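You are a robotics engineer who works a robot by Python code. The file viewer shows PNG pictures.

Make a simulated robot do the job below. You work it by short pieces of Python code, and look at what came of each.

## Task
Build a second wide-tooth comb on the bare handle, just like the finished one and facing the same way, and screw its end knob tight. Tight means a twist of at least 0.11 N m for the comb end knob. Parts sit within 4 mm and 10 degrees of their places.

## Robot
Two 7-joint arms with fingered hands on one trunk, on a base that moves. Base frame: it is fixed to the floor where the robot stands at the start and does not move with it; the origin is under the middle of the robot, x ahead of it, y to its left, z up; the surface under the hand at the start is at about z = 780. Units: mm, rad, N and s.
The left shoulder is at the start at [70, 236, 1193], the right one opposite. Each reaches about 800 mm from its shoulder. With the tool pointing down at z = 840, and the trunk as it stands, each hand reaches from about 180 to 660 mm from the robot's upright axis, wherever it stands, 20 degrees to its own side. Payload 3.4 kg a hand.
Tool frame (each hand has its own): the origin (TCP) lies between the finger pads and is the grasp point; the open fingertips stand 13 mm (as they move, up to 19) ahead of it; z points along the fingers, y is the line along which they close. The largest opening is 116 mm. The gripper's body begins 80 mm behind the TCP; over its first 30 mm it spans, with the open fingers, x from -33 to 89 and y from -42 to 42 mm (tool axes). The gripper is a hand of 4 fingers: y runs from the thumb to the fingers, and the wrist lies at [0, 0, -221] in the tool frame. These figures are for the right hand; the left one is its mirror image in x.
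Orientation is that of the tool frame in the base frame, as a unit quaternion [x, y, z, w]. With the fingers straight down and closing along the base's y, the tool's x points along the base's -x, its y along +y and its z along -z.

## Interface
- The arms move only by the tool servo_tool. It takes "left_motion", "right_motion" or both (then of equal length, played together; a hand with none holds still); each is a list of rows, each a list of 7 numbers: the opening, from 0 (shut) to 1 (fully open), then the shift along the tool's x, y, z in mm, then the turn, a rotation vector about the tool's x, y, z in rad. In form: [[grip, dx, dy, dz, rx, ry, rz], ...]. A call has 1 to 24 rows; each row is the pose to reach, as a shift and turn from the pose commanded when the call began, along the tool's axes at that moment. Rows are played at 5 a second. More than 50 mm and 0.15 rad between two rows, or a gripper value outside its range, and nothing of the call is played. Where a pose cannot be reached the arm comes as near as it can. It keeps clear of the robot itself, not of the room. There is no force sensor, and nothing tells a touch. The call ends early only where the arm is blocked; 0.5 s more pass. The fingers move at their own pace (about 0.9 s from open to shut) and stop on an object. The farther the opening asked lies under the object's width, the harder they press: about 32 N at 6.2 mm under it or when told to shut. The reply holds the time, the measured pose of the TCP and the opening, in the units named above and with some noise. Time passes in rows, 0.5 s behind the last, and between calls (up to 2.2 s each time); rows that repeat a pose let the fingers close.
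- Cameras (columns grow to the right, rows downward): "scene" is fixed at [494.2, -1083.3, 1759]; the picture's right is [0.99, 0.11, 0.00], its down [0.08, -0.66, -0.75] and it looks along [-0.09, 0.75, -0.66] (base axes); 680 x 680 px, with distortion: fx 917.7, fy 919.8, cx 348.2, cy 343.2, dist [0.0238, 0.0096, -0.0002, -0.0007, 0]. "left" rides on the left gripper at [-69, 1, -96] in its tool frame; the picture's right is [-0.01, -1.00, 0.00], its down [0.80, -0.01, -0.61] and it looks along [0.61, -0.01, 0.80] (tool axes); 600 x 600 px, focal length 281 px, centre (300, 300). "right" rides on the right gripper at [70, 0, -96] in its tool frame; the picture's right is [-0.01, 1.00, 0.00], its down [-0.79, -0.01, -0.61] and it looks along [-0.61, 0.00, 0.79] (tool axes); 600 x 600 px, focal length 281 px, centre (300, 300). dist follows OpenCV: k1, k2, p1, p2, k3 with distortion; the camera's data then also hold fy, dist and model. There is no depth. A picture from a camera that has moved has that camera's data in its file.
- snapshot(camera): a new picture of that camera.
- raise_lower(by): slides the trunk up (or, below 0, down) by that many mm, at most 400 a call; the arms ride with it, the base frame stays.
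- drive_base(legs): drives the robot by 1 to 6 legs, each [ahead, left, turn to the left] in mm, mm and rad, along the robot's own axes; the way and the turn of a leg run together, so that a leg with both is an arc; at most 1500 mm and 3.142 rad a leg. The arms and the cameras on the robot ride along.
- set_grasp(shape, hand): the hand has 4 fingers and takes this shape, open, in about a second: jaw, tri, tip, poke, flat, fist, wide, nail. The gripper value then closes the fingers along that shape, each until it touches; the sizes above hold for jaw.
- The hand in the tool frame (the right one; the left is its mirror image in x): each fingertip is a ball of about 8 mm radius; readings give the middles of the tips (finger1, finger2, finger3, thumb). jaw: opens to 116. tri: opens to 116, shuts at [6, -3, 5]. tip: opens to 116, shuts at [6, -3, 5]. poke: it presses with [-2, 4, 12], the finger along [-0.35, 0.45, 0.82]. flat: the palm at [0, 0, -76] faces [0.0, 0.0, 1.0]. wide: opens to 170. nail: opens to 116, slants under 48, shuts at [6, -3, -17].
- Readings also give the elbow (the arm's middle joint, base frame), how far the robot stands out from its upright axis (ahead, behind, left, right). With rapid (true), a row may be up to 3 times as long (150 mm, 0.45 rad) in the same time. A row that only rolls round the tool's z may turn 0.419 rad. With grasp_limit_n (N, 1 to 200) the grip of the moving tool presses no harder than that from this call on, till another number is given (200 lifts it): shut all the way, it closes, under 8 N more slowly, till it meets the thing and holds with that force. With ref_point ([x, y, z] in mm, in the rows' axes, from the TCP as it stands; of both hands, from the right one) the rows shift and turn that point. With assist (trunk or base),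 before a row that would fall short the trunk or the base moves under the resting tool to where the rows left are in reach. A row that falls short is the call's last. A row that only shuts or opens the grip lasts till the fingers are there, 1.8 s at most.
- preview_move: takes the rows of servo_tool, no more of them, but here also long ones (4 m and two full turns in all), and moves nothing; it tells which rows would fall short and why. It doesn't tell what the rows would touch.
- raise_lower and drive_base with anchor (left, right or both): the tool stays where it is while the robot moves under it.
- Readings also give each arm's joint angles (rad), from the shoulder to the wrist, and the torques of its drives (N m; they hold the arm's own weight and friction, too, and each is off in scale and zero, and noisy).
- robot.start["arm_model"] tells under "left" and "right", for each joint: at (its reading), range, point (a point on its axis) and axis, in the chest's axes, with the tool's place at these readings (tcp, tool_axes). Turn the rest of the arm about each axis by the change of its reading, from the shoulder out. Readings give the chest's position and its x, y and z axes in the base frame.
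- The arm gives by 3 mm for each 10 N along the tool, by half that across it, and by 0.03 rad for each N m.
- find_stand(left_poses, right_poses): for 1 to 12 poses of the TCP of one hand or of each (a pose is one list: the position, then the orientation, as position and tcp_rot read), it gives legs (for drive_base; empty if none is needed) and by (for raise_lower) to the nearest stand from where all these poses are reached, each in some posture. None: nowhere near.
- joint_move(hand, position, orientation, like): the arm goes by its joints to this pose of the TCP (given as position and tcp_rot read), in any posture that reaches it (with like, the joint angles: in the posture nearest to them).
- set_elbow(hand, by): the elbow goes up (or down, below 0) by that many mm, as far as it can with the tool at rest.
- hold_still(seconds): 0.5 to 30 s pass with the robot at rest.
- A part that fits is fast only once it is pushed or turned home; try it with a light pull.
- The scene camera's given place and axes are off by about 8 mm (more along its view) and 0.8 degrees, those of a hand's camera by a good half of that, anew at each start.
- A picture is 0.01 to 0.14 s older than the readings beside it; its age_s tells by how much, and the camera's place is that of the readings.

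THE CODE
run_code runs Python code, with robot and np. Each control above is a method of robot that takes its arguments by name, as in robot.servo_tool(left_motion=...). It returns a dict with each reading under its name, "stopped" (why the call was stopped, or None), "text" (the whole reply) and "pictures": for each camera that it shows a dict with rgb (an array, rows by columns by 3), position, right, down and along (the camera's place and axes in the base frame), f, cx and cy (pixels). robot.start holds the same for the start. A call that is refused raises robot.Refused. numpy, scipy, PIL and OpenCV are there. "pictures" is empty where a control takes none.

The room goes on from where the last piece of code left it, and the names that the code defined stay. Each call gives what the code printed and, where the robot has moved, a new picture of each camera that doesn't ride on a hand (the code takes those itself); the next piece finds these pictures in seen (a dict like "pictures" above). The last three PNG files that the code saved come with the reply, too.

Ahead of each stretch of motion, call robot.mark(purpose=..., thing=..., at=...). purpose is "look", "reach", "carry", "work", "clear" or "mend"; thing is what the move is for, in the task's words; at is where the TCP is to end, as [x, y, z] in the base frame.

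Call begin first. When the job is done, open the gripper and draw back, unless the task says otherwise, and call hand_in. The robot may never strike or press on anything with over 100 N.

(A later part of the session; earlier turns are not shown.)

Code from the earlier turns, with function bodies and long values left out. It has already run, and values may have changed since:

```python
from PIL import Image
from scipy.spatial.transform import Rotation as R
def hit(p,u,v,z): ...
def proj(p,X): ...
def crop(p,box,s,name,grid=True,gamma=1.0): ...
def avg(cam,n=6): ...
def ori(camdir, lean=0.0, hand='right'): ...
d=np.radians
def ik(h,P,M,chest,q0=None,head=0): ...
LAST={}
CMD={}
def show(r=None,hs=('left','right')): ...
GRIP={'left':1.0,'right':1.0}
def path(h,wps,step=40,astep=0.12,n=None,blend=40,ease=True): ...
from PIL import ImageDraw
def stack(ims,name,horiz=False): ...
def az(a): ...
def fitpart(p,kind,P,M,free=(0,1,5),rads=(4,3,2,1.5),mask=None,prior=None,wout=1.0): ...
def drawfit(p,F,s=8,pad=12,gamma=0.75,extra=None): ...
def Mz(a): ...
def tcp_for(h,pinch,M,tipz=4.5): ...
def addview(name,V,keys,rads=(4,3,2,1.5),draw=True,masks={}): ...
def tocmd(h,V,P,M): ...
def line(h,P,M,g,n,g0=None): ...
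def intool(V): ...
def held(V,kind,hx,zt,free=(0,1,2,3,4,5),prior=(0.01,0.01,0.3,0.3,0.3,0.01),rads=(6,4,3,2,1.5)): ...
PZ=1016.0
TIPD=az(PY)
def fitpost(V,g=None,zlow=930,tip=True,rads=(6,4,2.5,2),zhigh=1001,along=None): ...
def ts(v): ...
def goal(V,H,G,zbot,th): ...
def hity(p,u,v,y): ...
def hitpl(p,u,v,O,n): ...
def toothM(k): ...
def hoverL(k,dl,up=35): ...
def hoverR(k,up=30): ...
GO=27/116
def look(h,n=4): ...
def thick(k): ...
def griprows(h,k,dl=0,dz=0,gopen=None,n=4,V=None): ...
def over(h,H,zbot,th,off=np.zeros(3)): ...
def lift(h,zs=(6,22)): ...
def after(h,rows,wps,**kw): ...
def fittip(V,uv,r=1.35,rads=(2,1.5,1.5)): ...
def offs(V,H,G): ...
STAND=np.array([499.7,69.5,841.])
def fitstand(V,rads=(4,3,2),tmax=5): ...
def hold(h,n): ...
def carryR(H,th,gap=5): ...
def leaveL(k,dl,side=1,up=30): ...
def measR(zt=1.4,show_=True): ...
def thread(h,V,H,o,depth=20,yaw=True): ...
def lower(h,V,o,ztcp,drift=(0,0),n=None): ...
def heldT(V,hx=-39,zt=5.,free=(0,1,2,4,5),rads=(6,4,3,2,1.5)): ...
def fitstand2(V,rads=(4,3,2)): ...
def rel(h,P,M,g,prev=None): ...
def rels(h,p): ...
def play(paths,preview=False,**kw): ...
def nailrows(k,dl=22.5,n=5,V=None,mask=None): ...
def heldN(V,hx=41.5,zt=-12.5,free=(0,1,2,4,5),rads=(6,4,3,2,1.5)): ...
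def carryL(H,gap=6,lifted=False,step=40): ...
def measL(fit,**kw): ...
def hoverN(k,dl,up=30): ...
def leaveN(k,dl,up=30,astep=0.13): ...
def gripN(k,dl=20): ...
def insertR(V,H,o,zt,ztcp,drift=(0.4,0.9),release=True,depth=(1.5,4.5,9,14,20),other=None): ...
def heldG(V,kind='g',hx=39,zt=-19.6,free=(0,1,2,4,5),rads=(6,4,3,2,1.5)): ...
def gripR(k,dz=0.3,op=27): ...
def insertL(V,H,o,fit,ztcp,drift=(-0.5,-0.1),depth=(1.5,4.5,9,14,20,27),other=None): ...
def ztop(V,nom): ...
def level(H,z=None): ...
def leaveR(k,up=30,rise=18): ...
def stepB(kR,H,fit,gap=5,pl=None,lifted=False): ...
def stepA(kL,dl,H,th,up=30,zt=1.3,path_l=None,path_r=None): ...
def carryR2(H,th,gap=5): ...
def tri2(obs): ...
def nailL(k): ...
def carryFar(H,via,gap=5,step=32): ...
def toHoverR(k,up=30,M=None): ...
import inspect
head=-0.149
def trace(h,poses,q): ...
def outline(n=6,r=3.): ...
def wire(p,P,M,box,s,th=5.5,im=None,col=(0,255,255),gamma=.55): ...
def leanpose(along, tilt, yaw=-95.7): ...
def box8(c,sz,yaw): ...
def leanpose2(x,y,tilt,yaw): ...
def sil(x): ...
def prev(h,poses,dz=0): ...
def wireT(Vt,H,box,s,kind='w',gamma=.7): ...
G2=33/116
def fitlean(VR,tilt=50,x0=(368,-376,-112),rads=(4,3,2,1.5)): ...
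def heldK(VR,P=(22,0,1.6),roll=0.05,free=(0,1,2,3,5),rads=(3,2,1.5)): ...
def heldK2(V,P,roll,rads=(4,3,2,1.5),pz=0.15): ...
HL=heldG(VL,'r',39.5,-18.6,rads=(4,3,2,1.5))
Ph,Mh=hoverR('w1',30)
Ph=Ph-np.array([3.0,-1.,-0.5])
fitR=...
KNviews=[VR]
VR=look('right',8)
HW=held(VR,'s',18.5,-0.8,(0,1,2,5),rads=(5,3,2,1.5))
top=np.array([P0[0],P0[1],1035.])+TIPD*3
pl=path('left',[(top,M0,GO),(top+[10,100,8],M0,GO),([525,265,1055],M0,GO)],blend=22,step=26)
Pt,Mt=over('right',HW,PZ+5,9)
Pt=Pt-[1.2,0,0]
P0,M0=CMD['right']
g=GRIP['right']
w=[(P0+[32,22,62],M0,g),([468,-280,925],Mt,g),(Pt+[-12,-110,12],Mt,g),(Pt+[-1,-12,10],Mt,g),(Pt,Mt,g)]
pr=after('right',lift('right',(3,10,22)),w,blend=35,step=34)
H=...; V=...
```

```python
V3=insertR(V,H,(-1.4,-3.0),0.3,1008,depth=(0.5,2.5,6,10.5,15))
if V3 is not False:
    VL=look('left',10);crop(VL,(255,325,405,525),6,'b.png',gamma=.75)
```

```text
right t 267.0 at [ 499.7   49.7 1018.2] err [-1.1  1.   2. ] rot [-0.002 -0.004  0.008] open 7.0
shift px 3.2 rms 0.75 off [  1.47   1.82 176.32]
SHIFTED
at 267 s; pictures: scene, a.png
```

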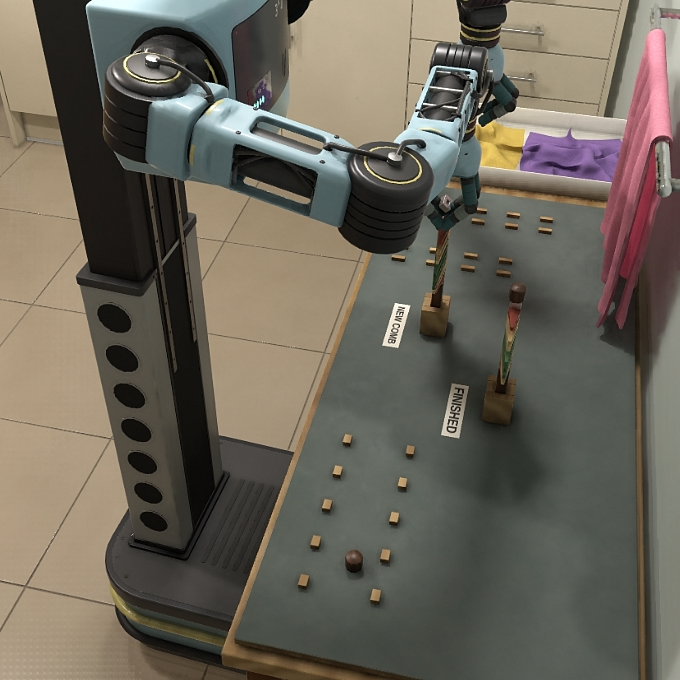

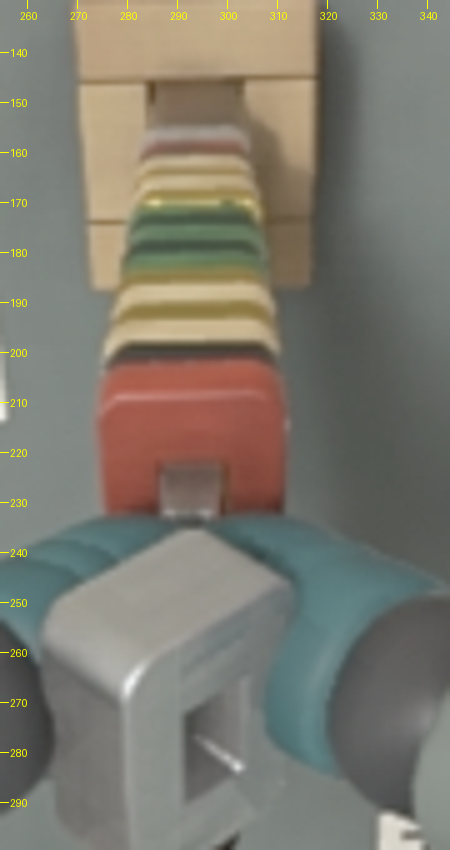

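```python
show()
V=look('right',12);VL=look('left',12);S=avg('scene',12)
crop(V,(200,195,400,375),6,'a.png',gamma=.65)
stack([crop(VL,(245,400,335,490),10,None,gamma=.7),crop(S,(420,175,480,235),15,None,gamma=.65)],'b.png',True)
```

```text
t 267.0 stopped None
  left [525.2, 266.0, 1055.1] [-0.671, 0.741, 0.0, 0.0] open 27.7 tips [[-18.6, 22.2, -16.4], [18.9, 21.0, -17.9], [18.5, -20.9, -17.0], [-18.4, -21.7, -18.0]]
     q [1.393, 1.37, -1.401, 2.306, -1.602, 1.59, 0.981] tq [7.27, 2.14, 4.78, 0.83, -0.07, -0.1, -0.02] elbow [355.3, 522.3, 1273.9]
  right [499.7, 49.7, 1018.2] [0.74, 0.672, 0.001, 0.002] open 7.0 tips [[18.6, 4.1, 0.5], [-18.4, 3.6, 0.8], [-18.6, -4.9, 1.3], [18.8, -6.2, 1.5]]
     q [1.368, 0.152, -1.522, 1.754, 1.37, -1.623, 1.538] tq [9.62, -0.7, 4.52, 0.76, -0.08, 0.35, -0.07] elbow [427.8, -246.0, 1225.6]
at 267 s; pictures: a.png, b.png
```

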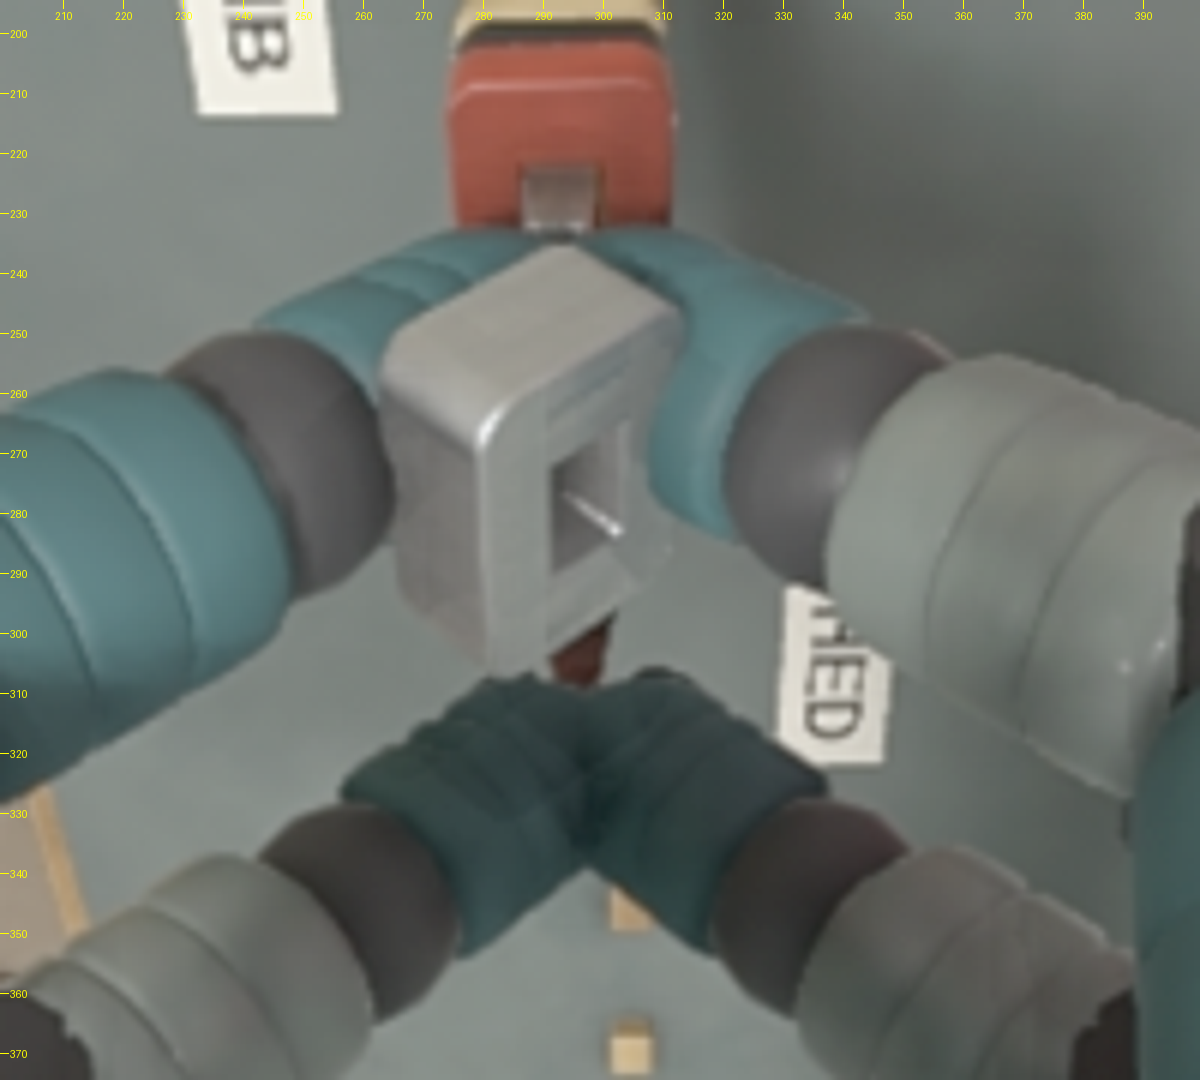

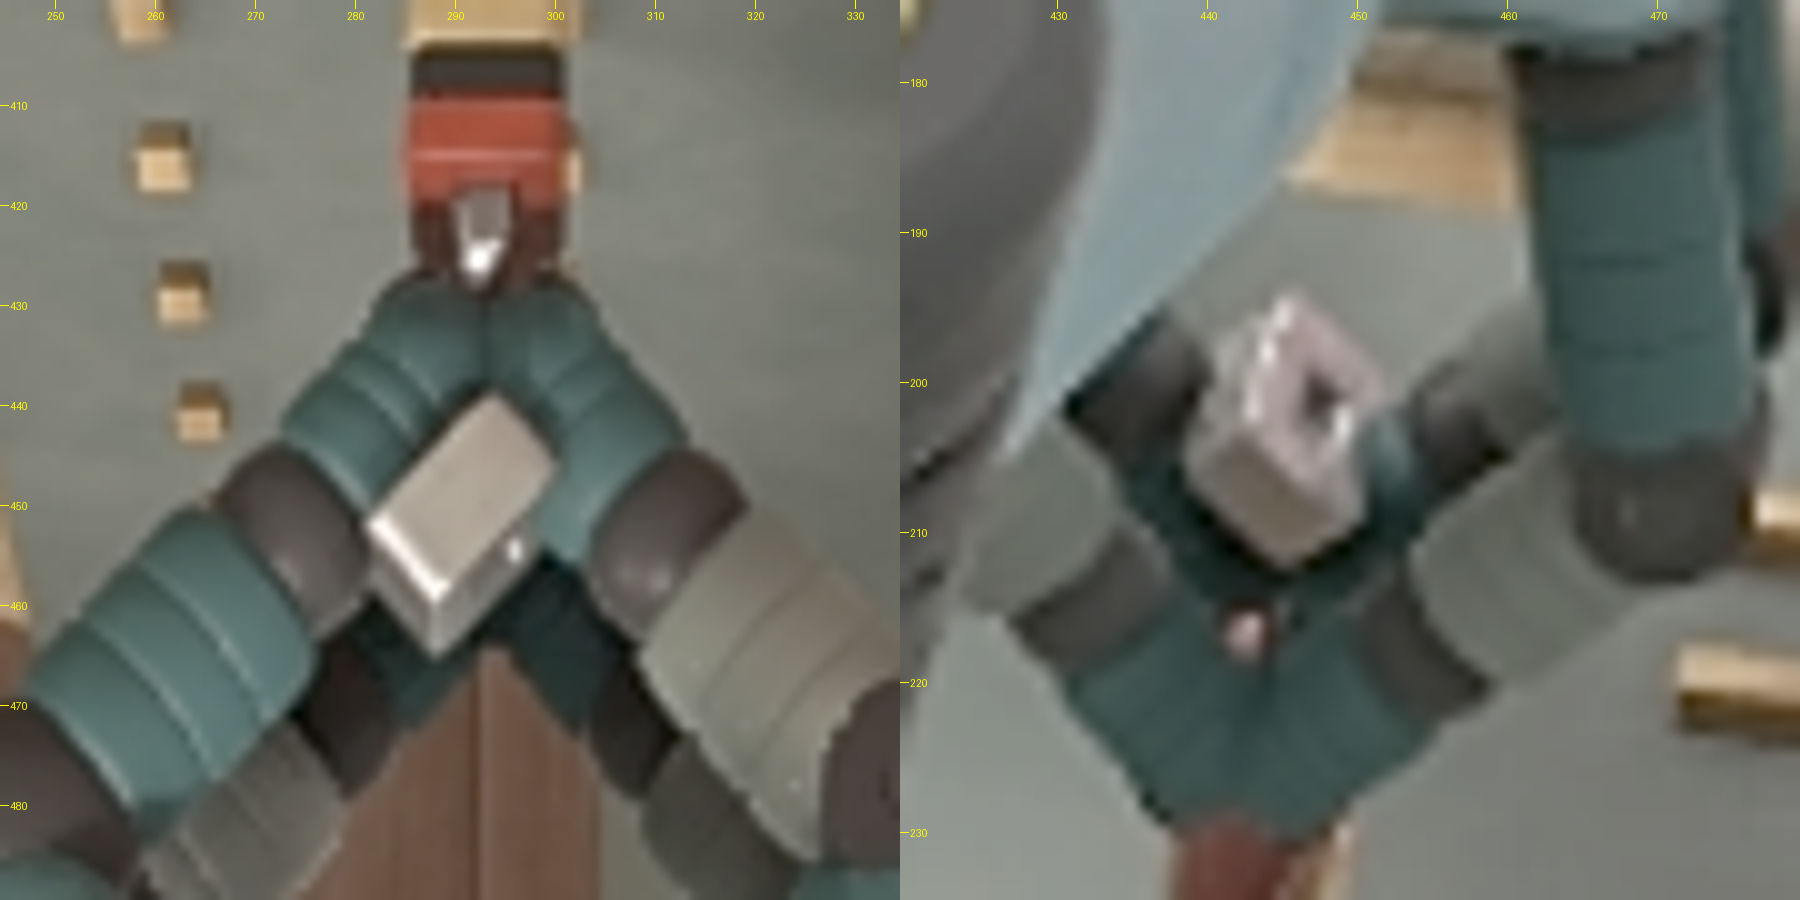

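```python
VL0,S0_,V0=VL,S,V
robot.mark(purpose='mend',thing='white spacer',at=[440,-144,807])
play({'right':lift('right',(2,5,8,9))})
show(hs=('right',))
V=look('right',8);VL=look('left',12);S=avg('scene',8)
stack([crop(VL0,(265,285,325,480),5,None,gamma=.7),crop(VL,(265,285,325,480),5,None,gamma=.7),crop(V,(225,130,365,325),5,None,gamma=.65)],'a.png',True)
```

```text
right t 269.3 at [ 499.1   48.9 1024.4] err [-1.7  0.2 -0.8] rot [-0.003 -0.008  0.008] open 5.5
t 269.3 stopped None
  right [499.1, 48.9, 1024.4] [0.74, 0.672, 0.002, 0.004] open 5.5 tips [[18.2, 11.0, 3.3], [-18.6, 10.3, 4.6], [-19.1, -11.2, 5.1], [18.6, -10.7, 4.9]]
     q [1.379, 0.157, -1.508, 1.768, 1.381, -1.639, 1.546] tq [10.25, 0.03, 5.14, 1.54, 0.0, 0.12, -0.03] elbow [430.3, -250.5, 1230.5]
at 269 s; pictures: scene, a.png
```

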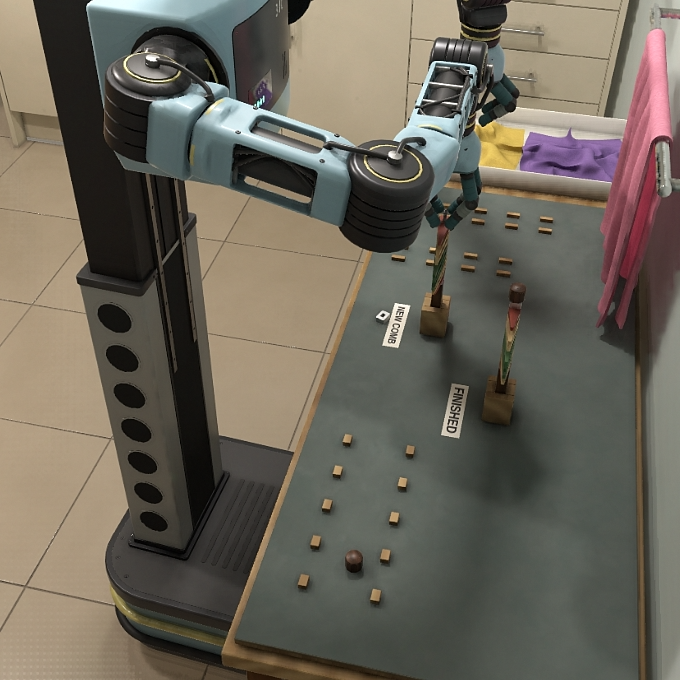

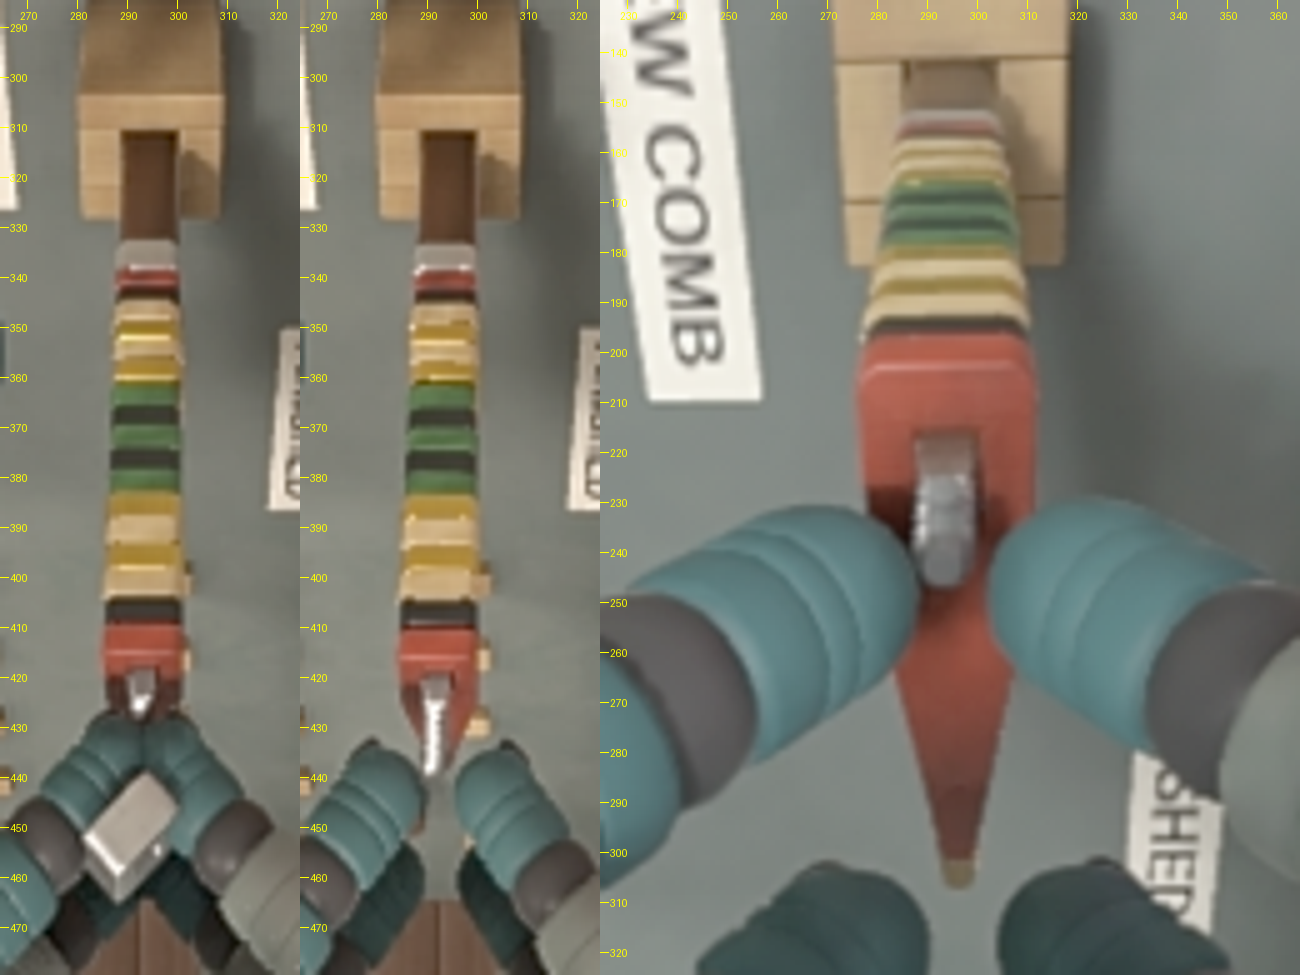

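```python
S=avg('scene',14);V=look('right',12);VL=look('left',12)
g0=hit(S,383+4.7,316+1.7,800);print(g0,proj(V,g0),proj(VL,g0))
u=proj(V,g0)[0].astype(int);ul=proj(VL,g0)[0].astype(int)
stack([crop(S,(365,298,405,338),14,None,gamma=.9),crop(V,(u[0]-30,u[1]-30,u[0]+30,u[1]+30),10,None,gamma=.9),crop(VL,(ul[0]-30,ul[1]-30,ul[0]+30,ul[1]+30),10,None,gamma=.9)],'a.png',True)
Image.fromarray(V['rgb']).save('b.png')
```

```text
[426.858  69.237 800.   ] [[224.83 155.98]] [[248.425 302.251]]
at 269 s; pictures: a.png, b.png
```

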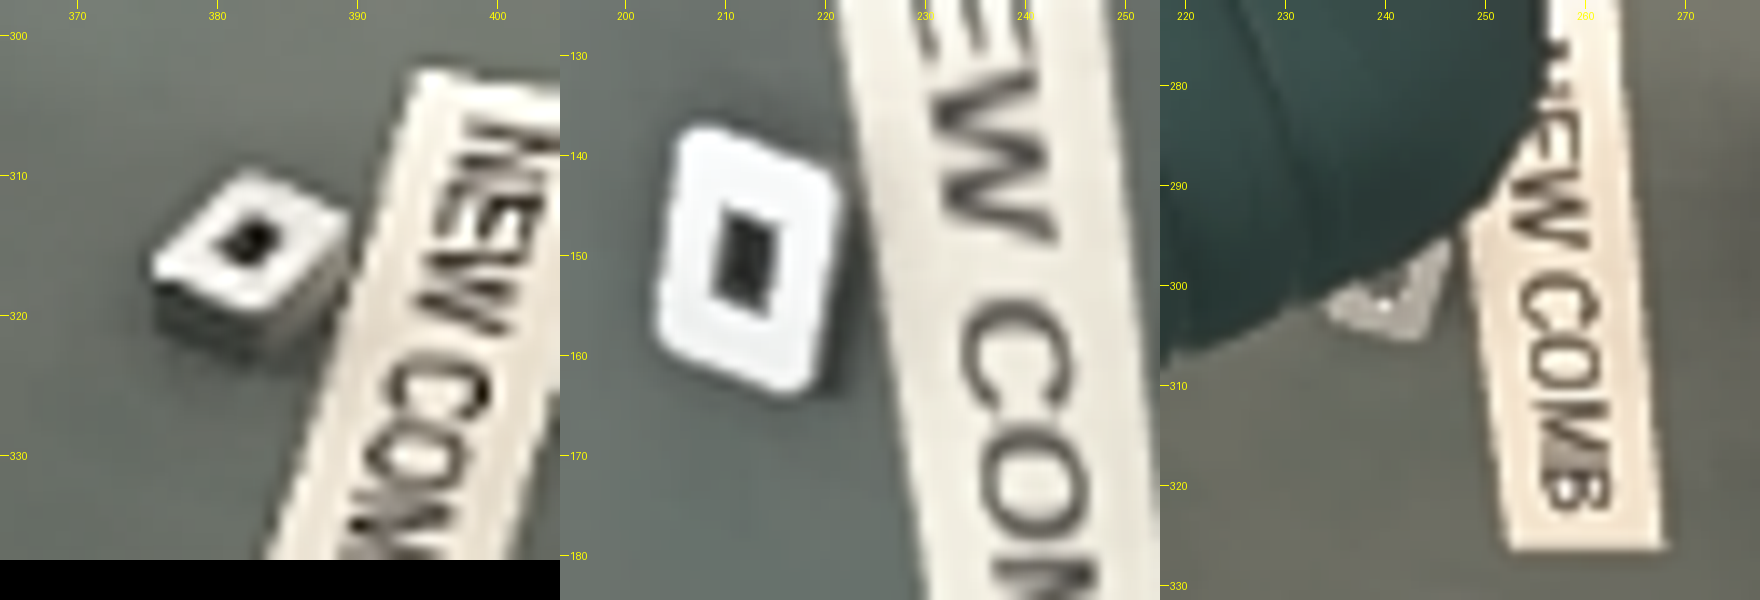

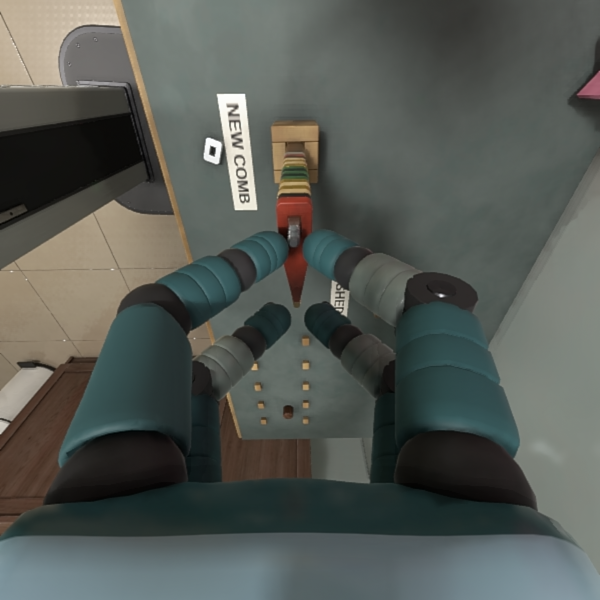

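```python
g0=hit(V,212,150.5,800.2);F=fitpart(V,'s',g0,Mz(d(-112)),rads=(3,2,1.5));Ss=fitstand(V);print(F['P'],F['yaw'],F['rms'],'stand seen',Ss['P'])
WP=F['P']-(Ss['P']-STAND)*[1,1,0];WY=F['yaw'];print(WP,WY)
def clear_to_stand(P):
    o=ts(np.r_[P[:2],841]-STAND);return np.hypot(max(abs(o[0])-23.2,0),max(abs(o[1])-20.2,0))
for dy in(0,-5,-10,-15):
    a=d(WY+90+dy);print(dy,[round(clear_to_stand(WP+az(a)*r)-12,1) for r in(54,56.5)])
# finger outline of the left hand (nail shape) in its own camera and in the scene picture
print(LAST['left_fingertips']);drawfit(V,F,10).save('b.png')
S=avg('scene',8);crop(S,(465,60,535,135),10,'a.png',gamma=.7)
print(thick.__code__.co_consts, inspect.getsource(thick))
```

```text
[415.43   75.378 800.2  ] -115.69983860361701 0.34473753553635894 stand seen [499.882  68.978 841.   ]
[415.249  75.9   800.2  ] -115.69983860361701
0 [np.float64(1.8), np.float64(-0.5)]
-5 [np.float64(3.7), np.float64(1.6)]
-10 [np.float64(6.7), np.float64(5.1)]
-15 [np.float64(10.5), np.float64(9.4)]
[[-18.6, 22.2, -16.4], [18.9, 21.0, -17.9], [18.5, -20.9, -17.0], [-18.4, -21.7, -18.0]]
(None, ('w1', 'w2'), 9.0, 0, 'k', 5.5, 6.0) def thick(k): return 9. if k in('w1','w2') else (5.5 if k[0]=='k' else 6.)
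at 269 s; pictures: b.png, a.png
```

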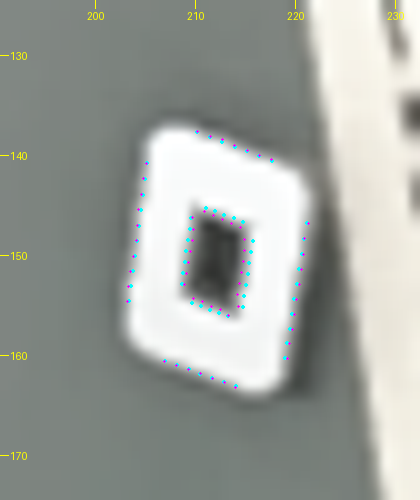

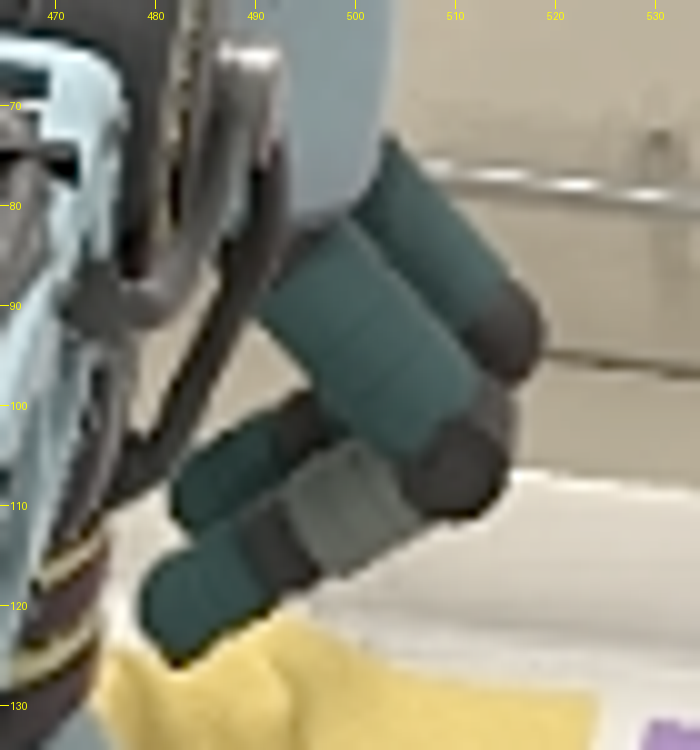

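```python
KP=np.array([427.8,-407.8])
def wireK(p,c,z0,box,s,r=10.6,h=16,hd=19,ph=0,M=np.eye(3),gamma=.55,im=None):
    im=im or crop(p,box,s,None,gamma=gamma);dr=ImageDraw.Draw(im);a=np.radians(np.arange(11)*36+ph);O=np.array([c[0],c[1],z0])
    for z,col in((0,(255,0,255)),(h,(0,255,255))):
        u=(proj(p,O+np.c_[r*np.cos(a),r*np.sin(a),0*a+z]@M.T)-box[:2]+.5)*s;dr.line([tuple(x) for x in u],fill=col)
    x,y=(proj(p,O+M@[0,0,hd])[0]-box[:2]+.5)*s;dr.ellipse([x-2,y-2,x+2,y+2],fill=(0,255,255));return im
ims=[]
for p in KNviews:
    u=proj(p,np.r_[KP,800])[0].astype(int);b=(u[0]-52,u[1]-52,u[0]+52,u[1]+52);ims.append(wireK(p,KP,791.2,b,7))
stack(ims,'a.png',True)
S2=dict(S);S2['cx']=S['cx']-4.7;S2['cy']=S['cy']-1.7
stack([wireK(S2,KP,791.2,(338,543,370,580),18),crop(S,(500,275,535,325),14,None,gamma=.6),crop(VL,(360,470,405,520),14,None,gamma=.6)],'b.png',True)
```

```text
at 269 s; pictures: a.png, b.png
```

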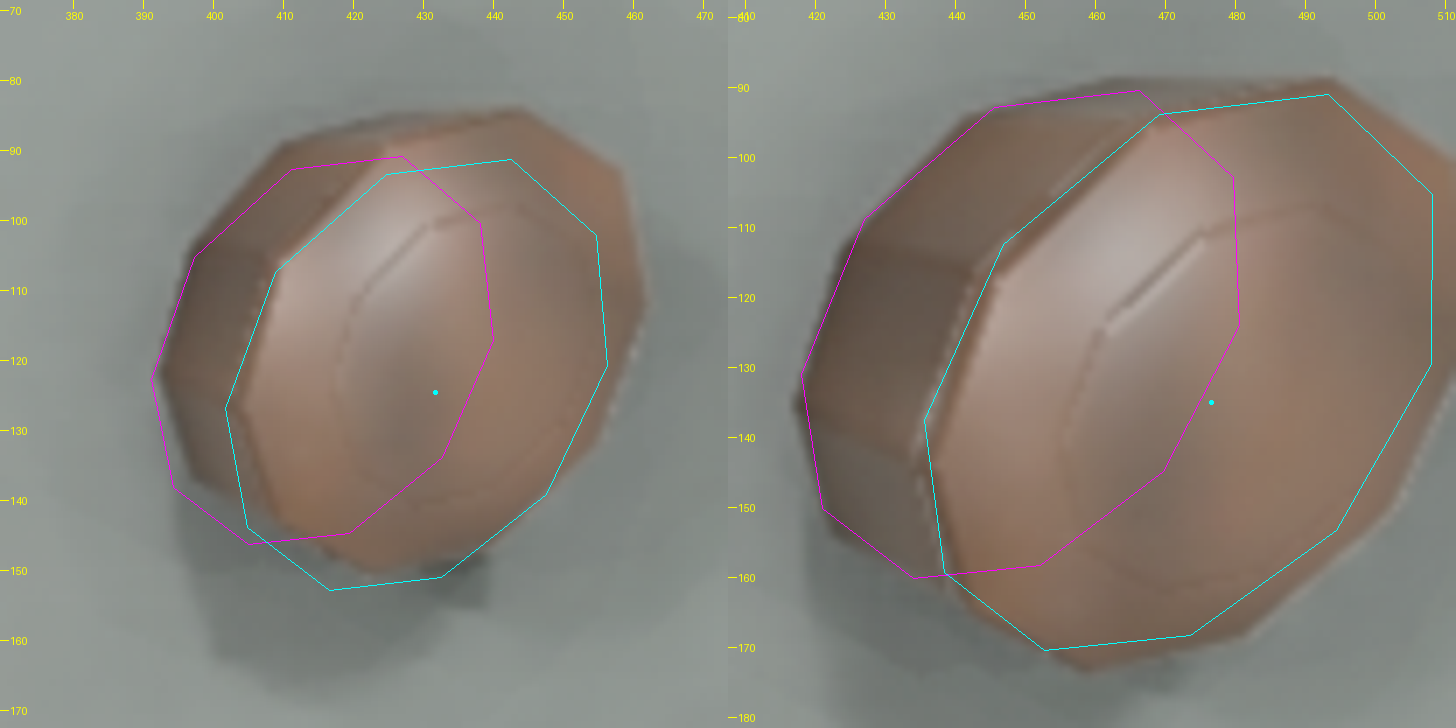

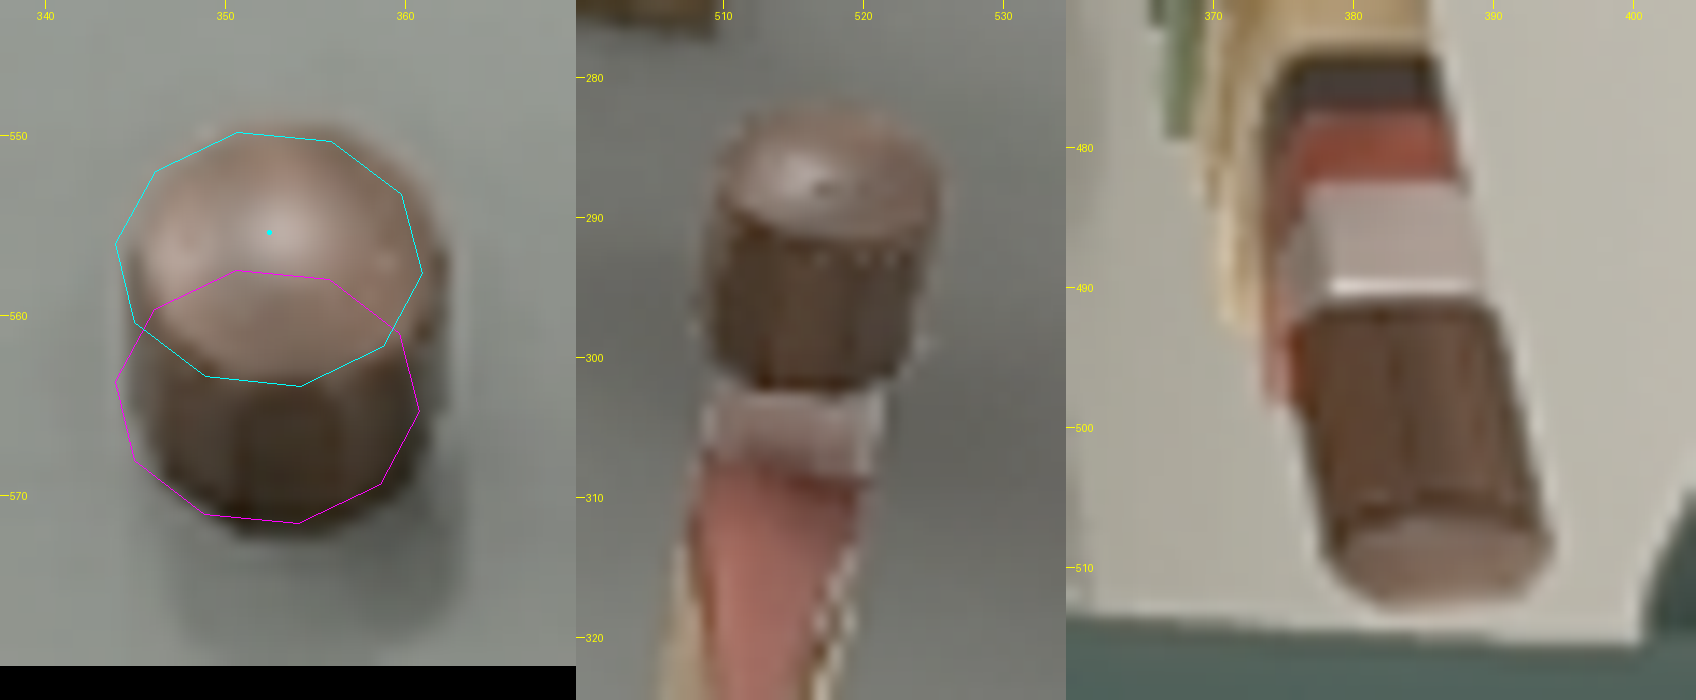

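```python
G3=29/116;MKn=ori(d(284),0);Pkn=tcp_for('right',np.r_[KP,803.+30],MKn,4.2)
chest=np.array(LAST['chest position']);q,e=ik('right',Pkn,MKn,chest,np.array([0.9,1.35,-1.67,1.8,1.339,-0.85,-2.8]),head);print(q.round(2),e)
P0,M0=CMD['right']
w=[(P0+[0,-3,24],M0,G3),([472,-110,1025],ori(d(150),0),G3),([450,-280,925],ori(d(228),0),G3),(Pkn+[6,12,30],ori(d(274),0),G3),(Pkn-[3,-1,-1],MKn,G3)]
pr=path('right',w,step=30,astep=0.142,blend=20)
GW=24/116;aW=d(WY-8);MW=ori(aW+np.pi,0,'left');PW=WP+az(aW)*19-az(aW+np.pi/2)*1.0;PW[2]=784.4
Phw=PW+[-4,2,32]
P0,M0=CMD['left']
pl=hold('left',2)+path('left',[([440,215,960],MW,GW),(Phw+[-12,55,40],MW,GW),(Phw,MW,GW)],step=24,astep=0.08,blend=45)
print(len(pr),len(pl),max(np.linalg.norm(R.from_matrix(a[1].T@b[1]).as_rotvec()) for a,b in zip(pr,pr[1:])))
print('wrist gaps',[int(np.linalg.norm((a[0]-b[0])[:2])) for a,b in zip(pl,pr)])
rr=rels('right',pr);print(np.array(rr)[[0,10,20,-1]].round(2))
ok=play({'left':pl,'right':pr},preview=True);prev('right',[(p,m) for p,m,g in pr[2::3]+pr[-1:]])
```

```text
[ 1.31  1.38 -2.02  1.85  1.28 -0.91 -2.95] 0.007730486072802925
27 19 0.1410949437621208
wrist gaps [219, 233, 249, 259, 270, 281, 292, 302, 310, 316, 320, 323, 327, 329, 330, 331, 330, 333, 344]
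[[   0.19   -1.98    0.17  -14.28    0.      0.     -0.  ]
 [   0.25 -188.79  -12.76   16.49    0.      0.     -1.37]
 [   0.25 -365.7   -19.79  119.73   -0.     -0.     -2.79]
 [   0.25 -443.06  -34.55  186.96   -0.     -0.     -3.49]]
every row is in reach
every row is in reach
at 269 s; pictures: scene
```

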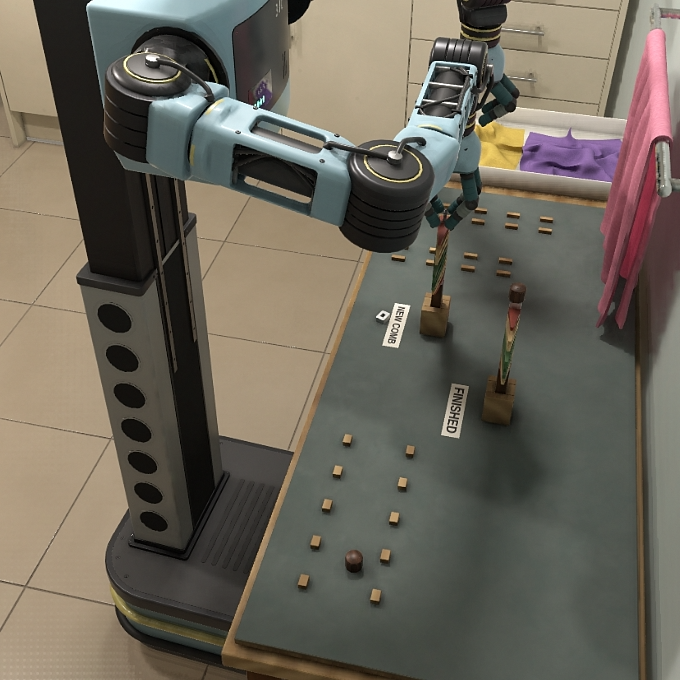

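```python
MKn=ori(d(71),0);Pkn=tcp_for('right',np.r_[KP,803.+34],MKn,4.2)
P0,M0=CMD['right']
w=[(P0+[0,-3,24],M0,G3),([474,-110,1025],M0,G3),([450,-290,925],MKn,G3),(Pkn+[4,14,30],MKn,G3),(Pkn-[3,-1,-1],MKn,G3)]
pr=path('right',w,step=32,blend=20)
pl=hold('left',3)+path('left',[([440,215,960],MW,GW),(Phw+[-12,55,40],MW,GW),(Phw,MW,GW)],step=24,astep=0.08,blend=45)
print(len(pr),len(pl),[int(np.linalg.norm((a[0]-b[0])[:2])) for a,b in zip(pl,pr)])
robot.mark(purpose='mend',thing='white spacer',at=[float(v) for v in PW])
if play({'left':pl,'right':pr},preview=True):
    play({'left':pl,'right':pr});show()
    VL=look('left',10);F=fitpart(VL,'s',WP,Mz(d(WY)),rads=(8,6,4,3,2));Fz=fitpart(VL,'s',F['P'],F['M'],free=(0,1,2,5),rads=(2,1.5));print(F['P'],F['yaw'],F['rms'],Fz['P'])
    VR=look('right',10);stack([Image.fromarray(VL['rgb']),Image.fromarray(VR['rgb'])],'a.png',True)
    u=proj(VR,np.r_[KP,800])[0].astype(int);stack([drawfit(VL,F,7),wireK(VR,KP,791.2,(u[0]-36,u[1]-36,u[0]+36,u[1]+40),9,r=11,h=18,hd=20)],'b.png',True)
```

```text
19 20 [220, 245, 276, 303, 325, 347, 367, 387, 405, 421, 436, 450, 463, 476, 488, 500, 510, 502, 493]
every row is in reach
left t 274.5 at [401.3  64.1 816.8] err [1.4 1.5 0.4] rot [ 0.    -0.004  0.   ] open 24.4
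right t 274.5 at [ 421.3 -425.6  842.2] err [ 2.7 -0.8  0. ] rot [-0.001  0.002  0.008] open 28.6
t 274.5 stopped None
  left [401.3, 64.1, 816.8] [-0.472, 0.882, -0.001, 0.002] open 24.4 tips [[-19.8, 19.9, -17.8], [18.7, 20.2, -17.5], [19.0, -19.8, -16.1], [-19.4, -20.0, -17.6]]
     q [0.913, 0.522, -1.808, 2.007, -2.351, 1.356, 1.206] tq [8.54, 0.8, 3.54, 4.2, -0.08, -0.06, -0.11] elbow [440.3, 352.7, 1124.4]
  right [421.3, -425.6, 842.2] [0.812, 0.584, -0.001, 0.0] open 28.6 tips [[18.8, 21.2, 3.9], [-19.3, 21.7, 5.2], [-19.3, -21.6, 5.6], [18.0, -21.9, 4.7]]
     q [0.937, 1.438, -1.59, 1.792, 1.311, -0.965, 0.614] tq [5.94, 5.0, 4.27, 1.06, 0.0, 0.06, -0.02] elbow [175.0, -465.2, 1242.6]
[415.539  77.505 800.2  ] -115.66897598878462 0.3529719489910407 [415.37   77.203 799.392]
at 275 s; pictures: scene, a.png, b.png
```

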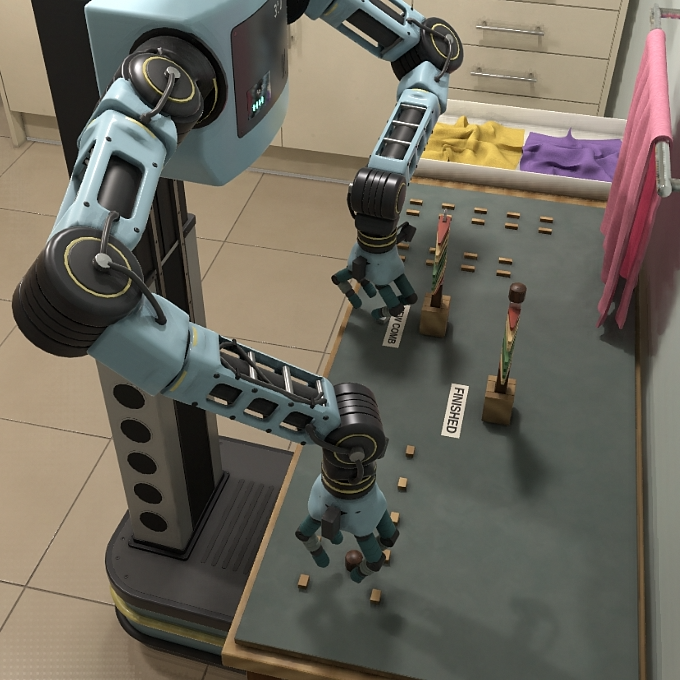

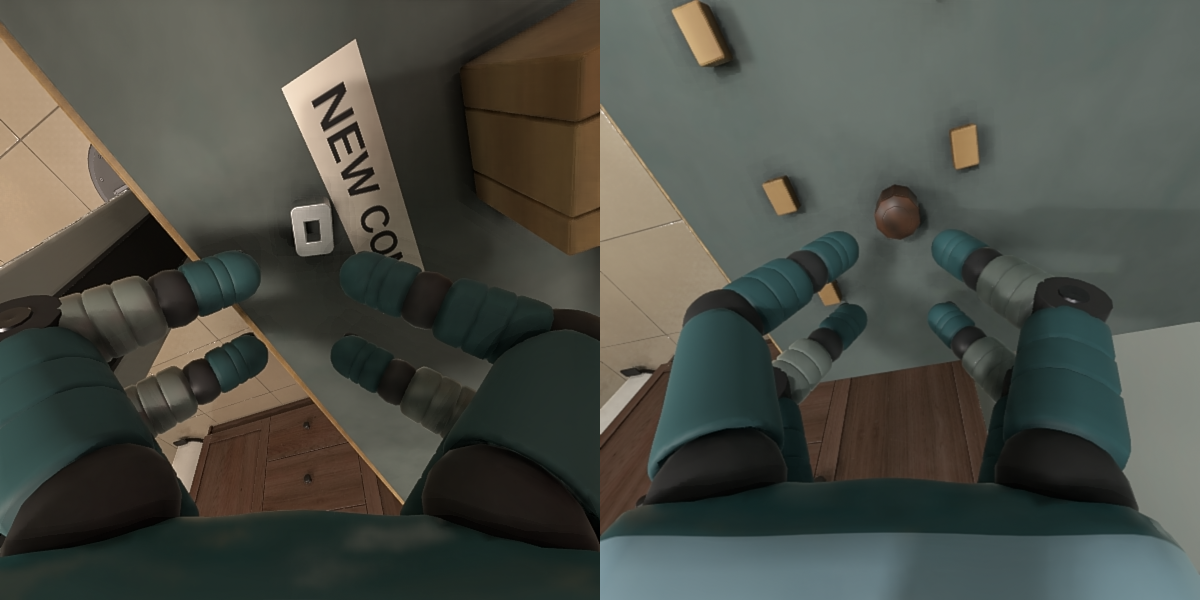

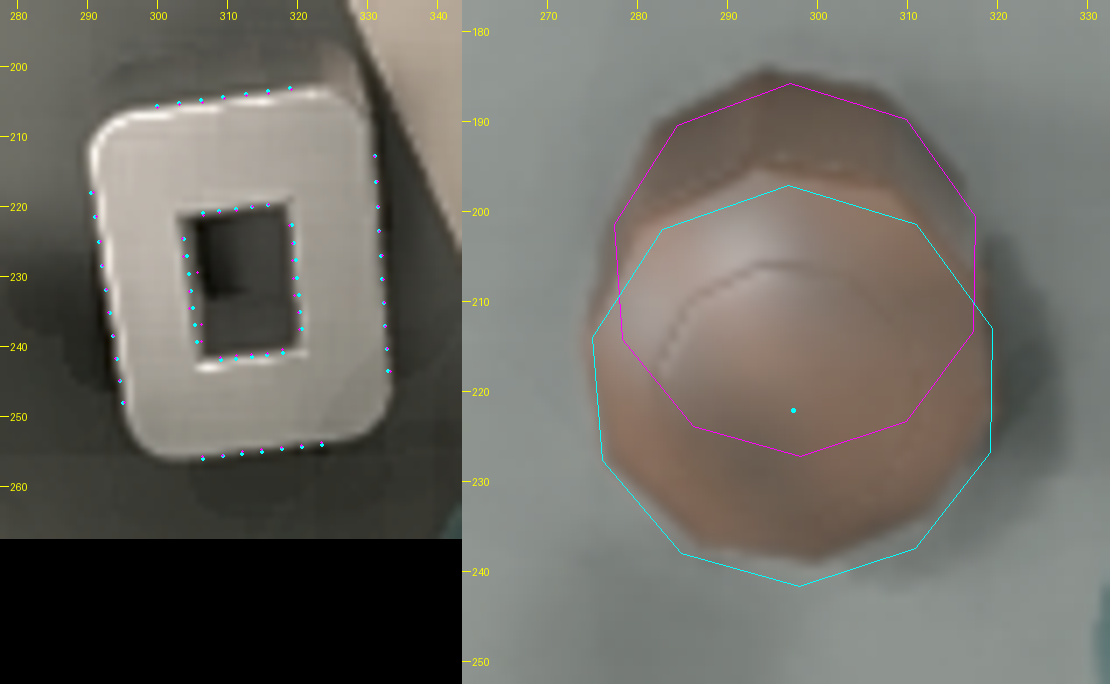

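```python
F=fitpart(VL,'s',hit(VL,*F['uv'],799.9),F['M'],rads=(2,1.5))
aW=d(F['yaw']-7);MW=ori(aW+np.pi,0,'left');PW=F['P']+az(aW)*19-az(aW+np.pi/2)*0.8;PW[2]=784.0
Pc,Mc=tocmd('left',VL,PW,MW)
rows=line('left',Pc+[0,0,3],Mc,GW,4)+[(Pc,Mc,GW)]*2
play({'left':rows})
VL=look('left',6);F2=fitpart(VL,'s',F['P'],F['M'],rads=(6,4,3,2));Pv,Mv=VL['tool'];o=Mv.T@(F2['P']-Pv);print(o,F2['rms'],LAST['left_fingertips'])
im=crop(VL,(220,200,380,340),5,None,gamma=.8)
if abs(o[1])<2.5 and abs(o[0]+19)<3:
    play({'left':[(Pc,Mc,0.0)]*3},grasp_limit_n=5)
    VL=look('left',8);print(LAST['left_fingertips'])
    HW=held(VL,'s',19,-16,(0,1,2,5),rads=(6,4,3,2,1.5));print(HW['P'],HW['M'][:,0],HW['rms'])
    stack([im,wire(intool(VL),HW['P'],HW['M'],(220,200,380,340),5,th=9,gamma=.8)],'a.png',True)
else: im.save('a.png')
```

```text
left t 276.0 at [403.   59.9 785.3] err [-0.2  0.3  1.8] rot [ 0.002 -0.004 -0.006] open 24.4
[-19.369  -1.449 -14.362] 0.41006832106064967 [[-19.8, 19.9, -17.8], [18.7, 20.2, -17.5], [19.0, -19.8, -16.1], [-19.4, -20.0, -17.6]]
left t 277.7 at [403.1  59.8 784.9] err [-0.1  0.2  1.4] rot [ 0.002 -0.004 -0.006] open 7.3
[[-19.2, 15.1, -17.8], [19.2, 7.1, -19.0], [19.4, -6.3, -18.1], [-19.1, -14.1, -18.1]]
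[-19.037   1.33  -14.862] [ 0.999 -0.044  0.   ] 0.3970070919315952
at 278 s; pictures: scene, a.png
```

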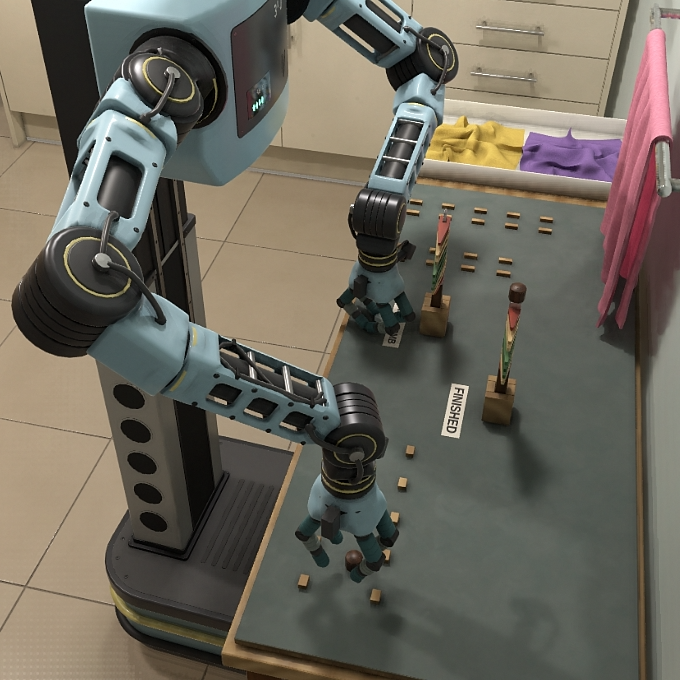

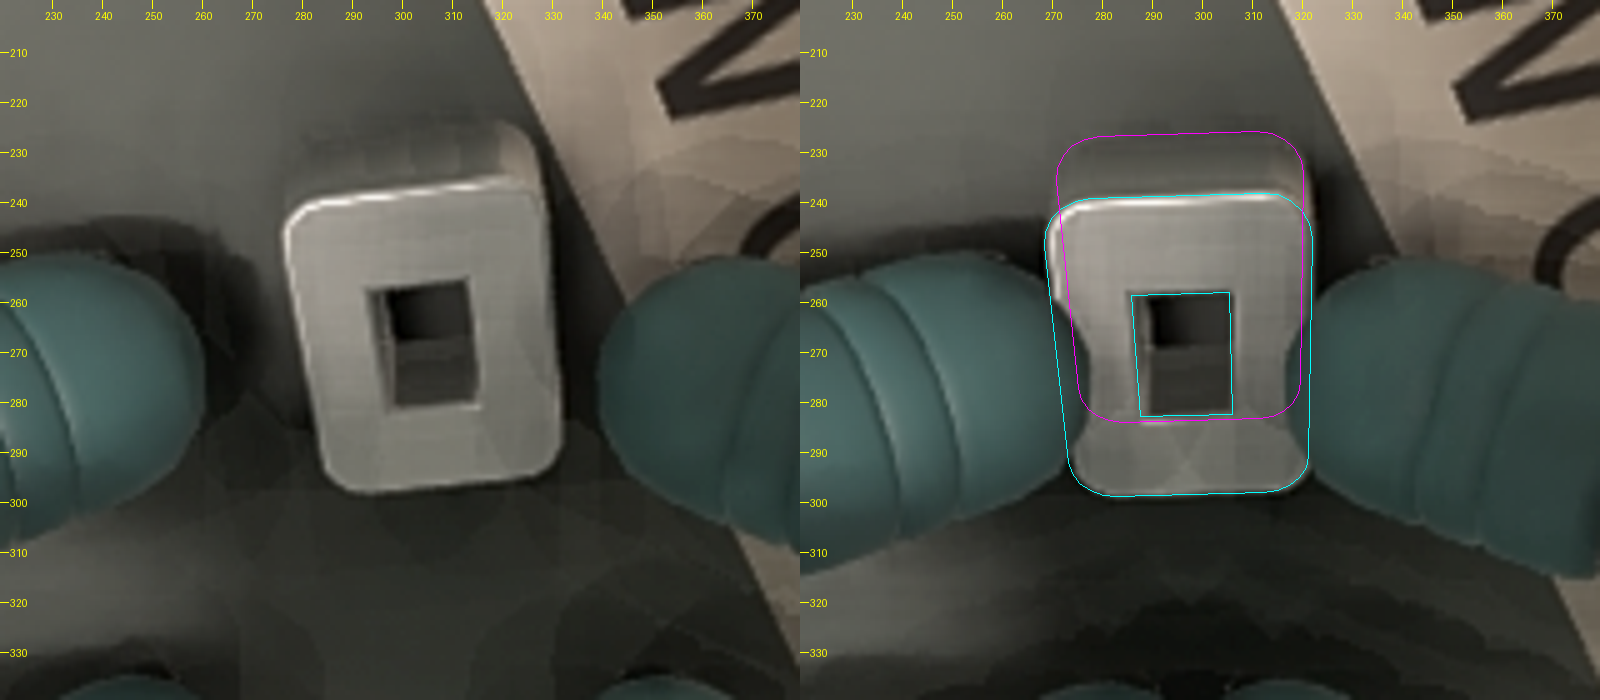

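```python
P0,M0=CMD['left'];g=GRIP['left']
robot.mark(purpose='carry',thing='white spacer',at=[498,50,994])
play({'left':[(P0+[0,0,4],M0,g),(P0+[0,0,11],M0,g),(P0+[-1,0,19],M0,g),(P0+[-3,1,27],M0,g),(P0+[-4,2,31],M0,g)]})
VL=look('left',10);print(LAST['left_fingertips'])
HW=held(VL,'s',19,-14.5,(0,1,2,5),rads=(6,4,3,2,1.5));print(HW['P'],HW['M'][:,0],HW['rms'])
bx=(255,215,345,315);stack([crop(VL,bx,9,None,gamma=.9),wire(intool(VL),HW['P'],HW['M'],bx,9,th=9,gamma=.8)],'a.png',True)
```

```text
left t 279.3 at [399.1  63.2 816.3] err [-0.1  1.6  1.8] rot [ 0.002 -0.006 -0.006] open 4.8
[[-19.2, 12.5, -19.1], [17.9, 7.7, -18.1], [19.6, -4.3, -17.8], [-19.2, -11.2, -17.3]]
[-15.356  -0.742  -7.385] [0.957 0.292 0.   ] 0.630998098399407
at 279 s; pictures: scene, a.png
```

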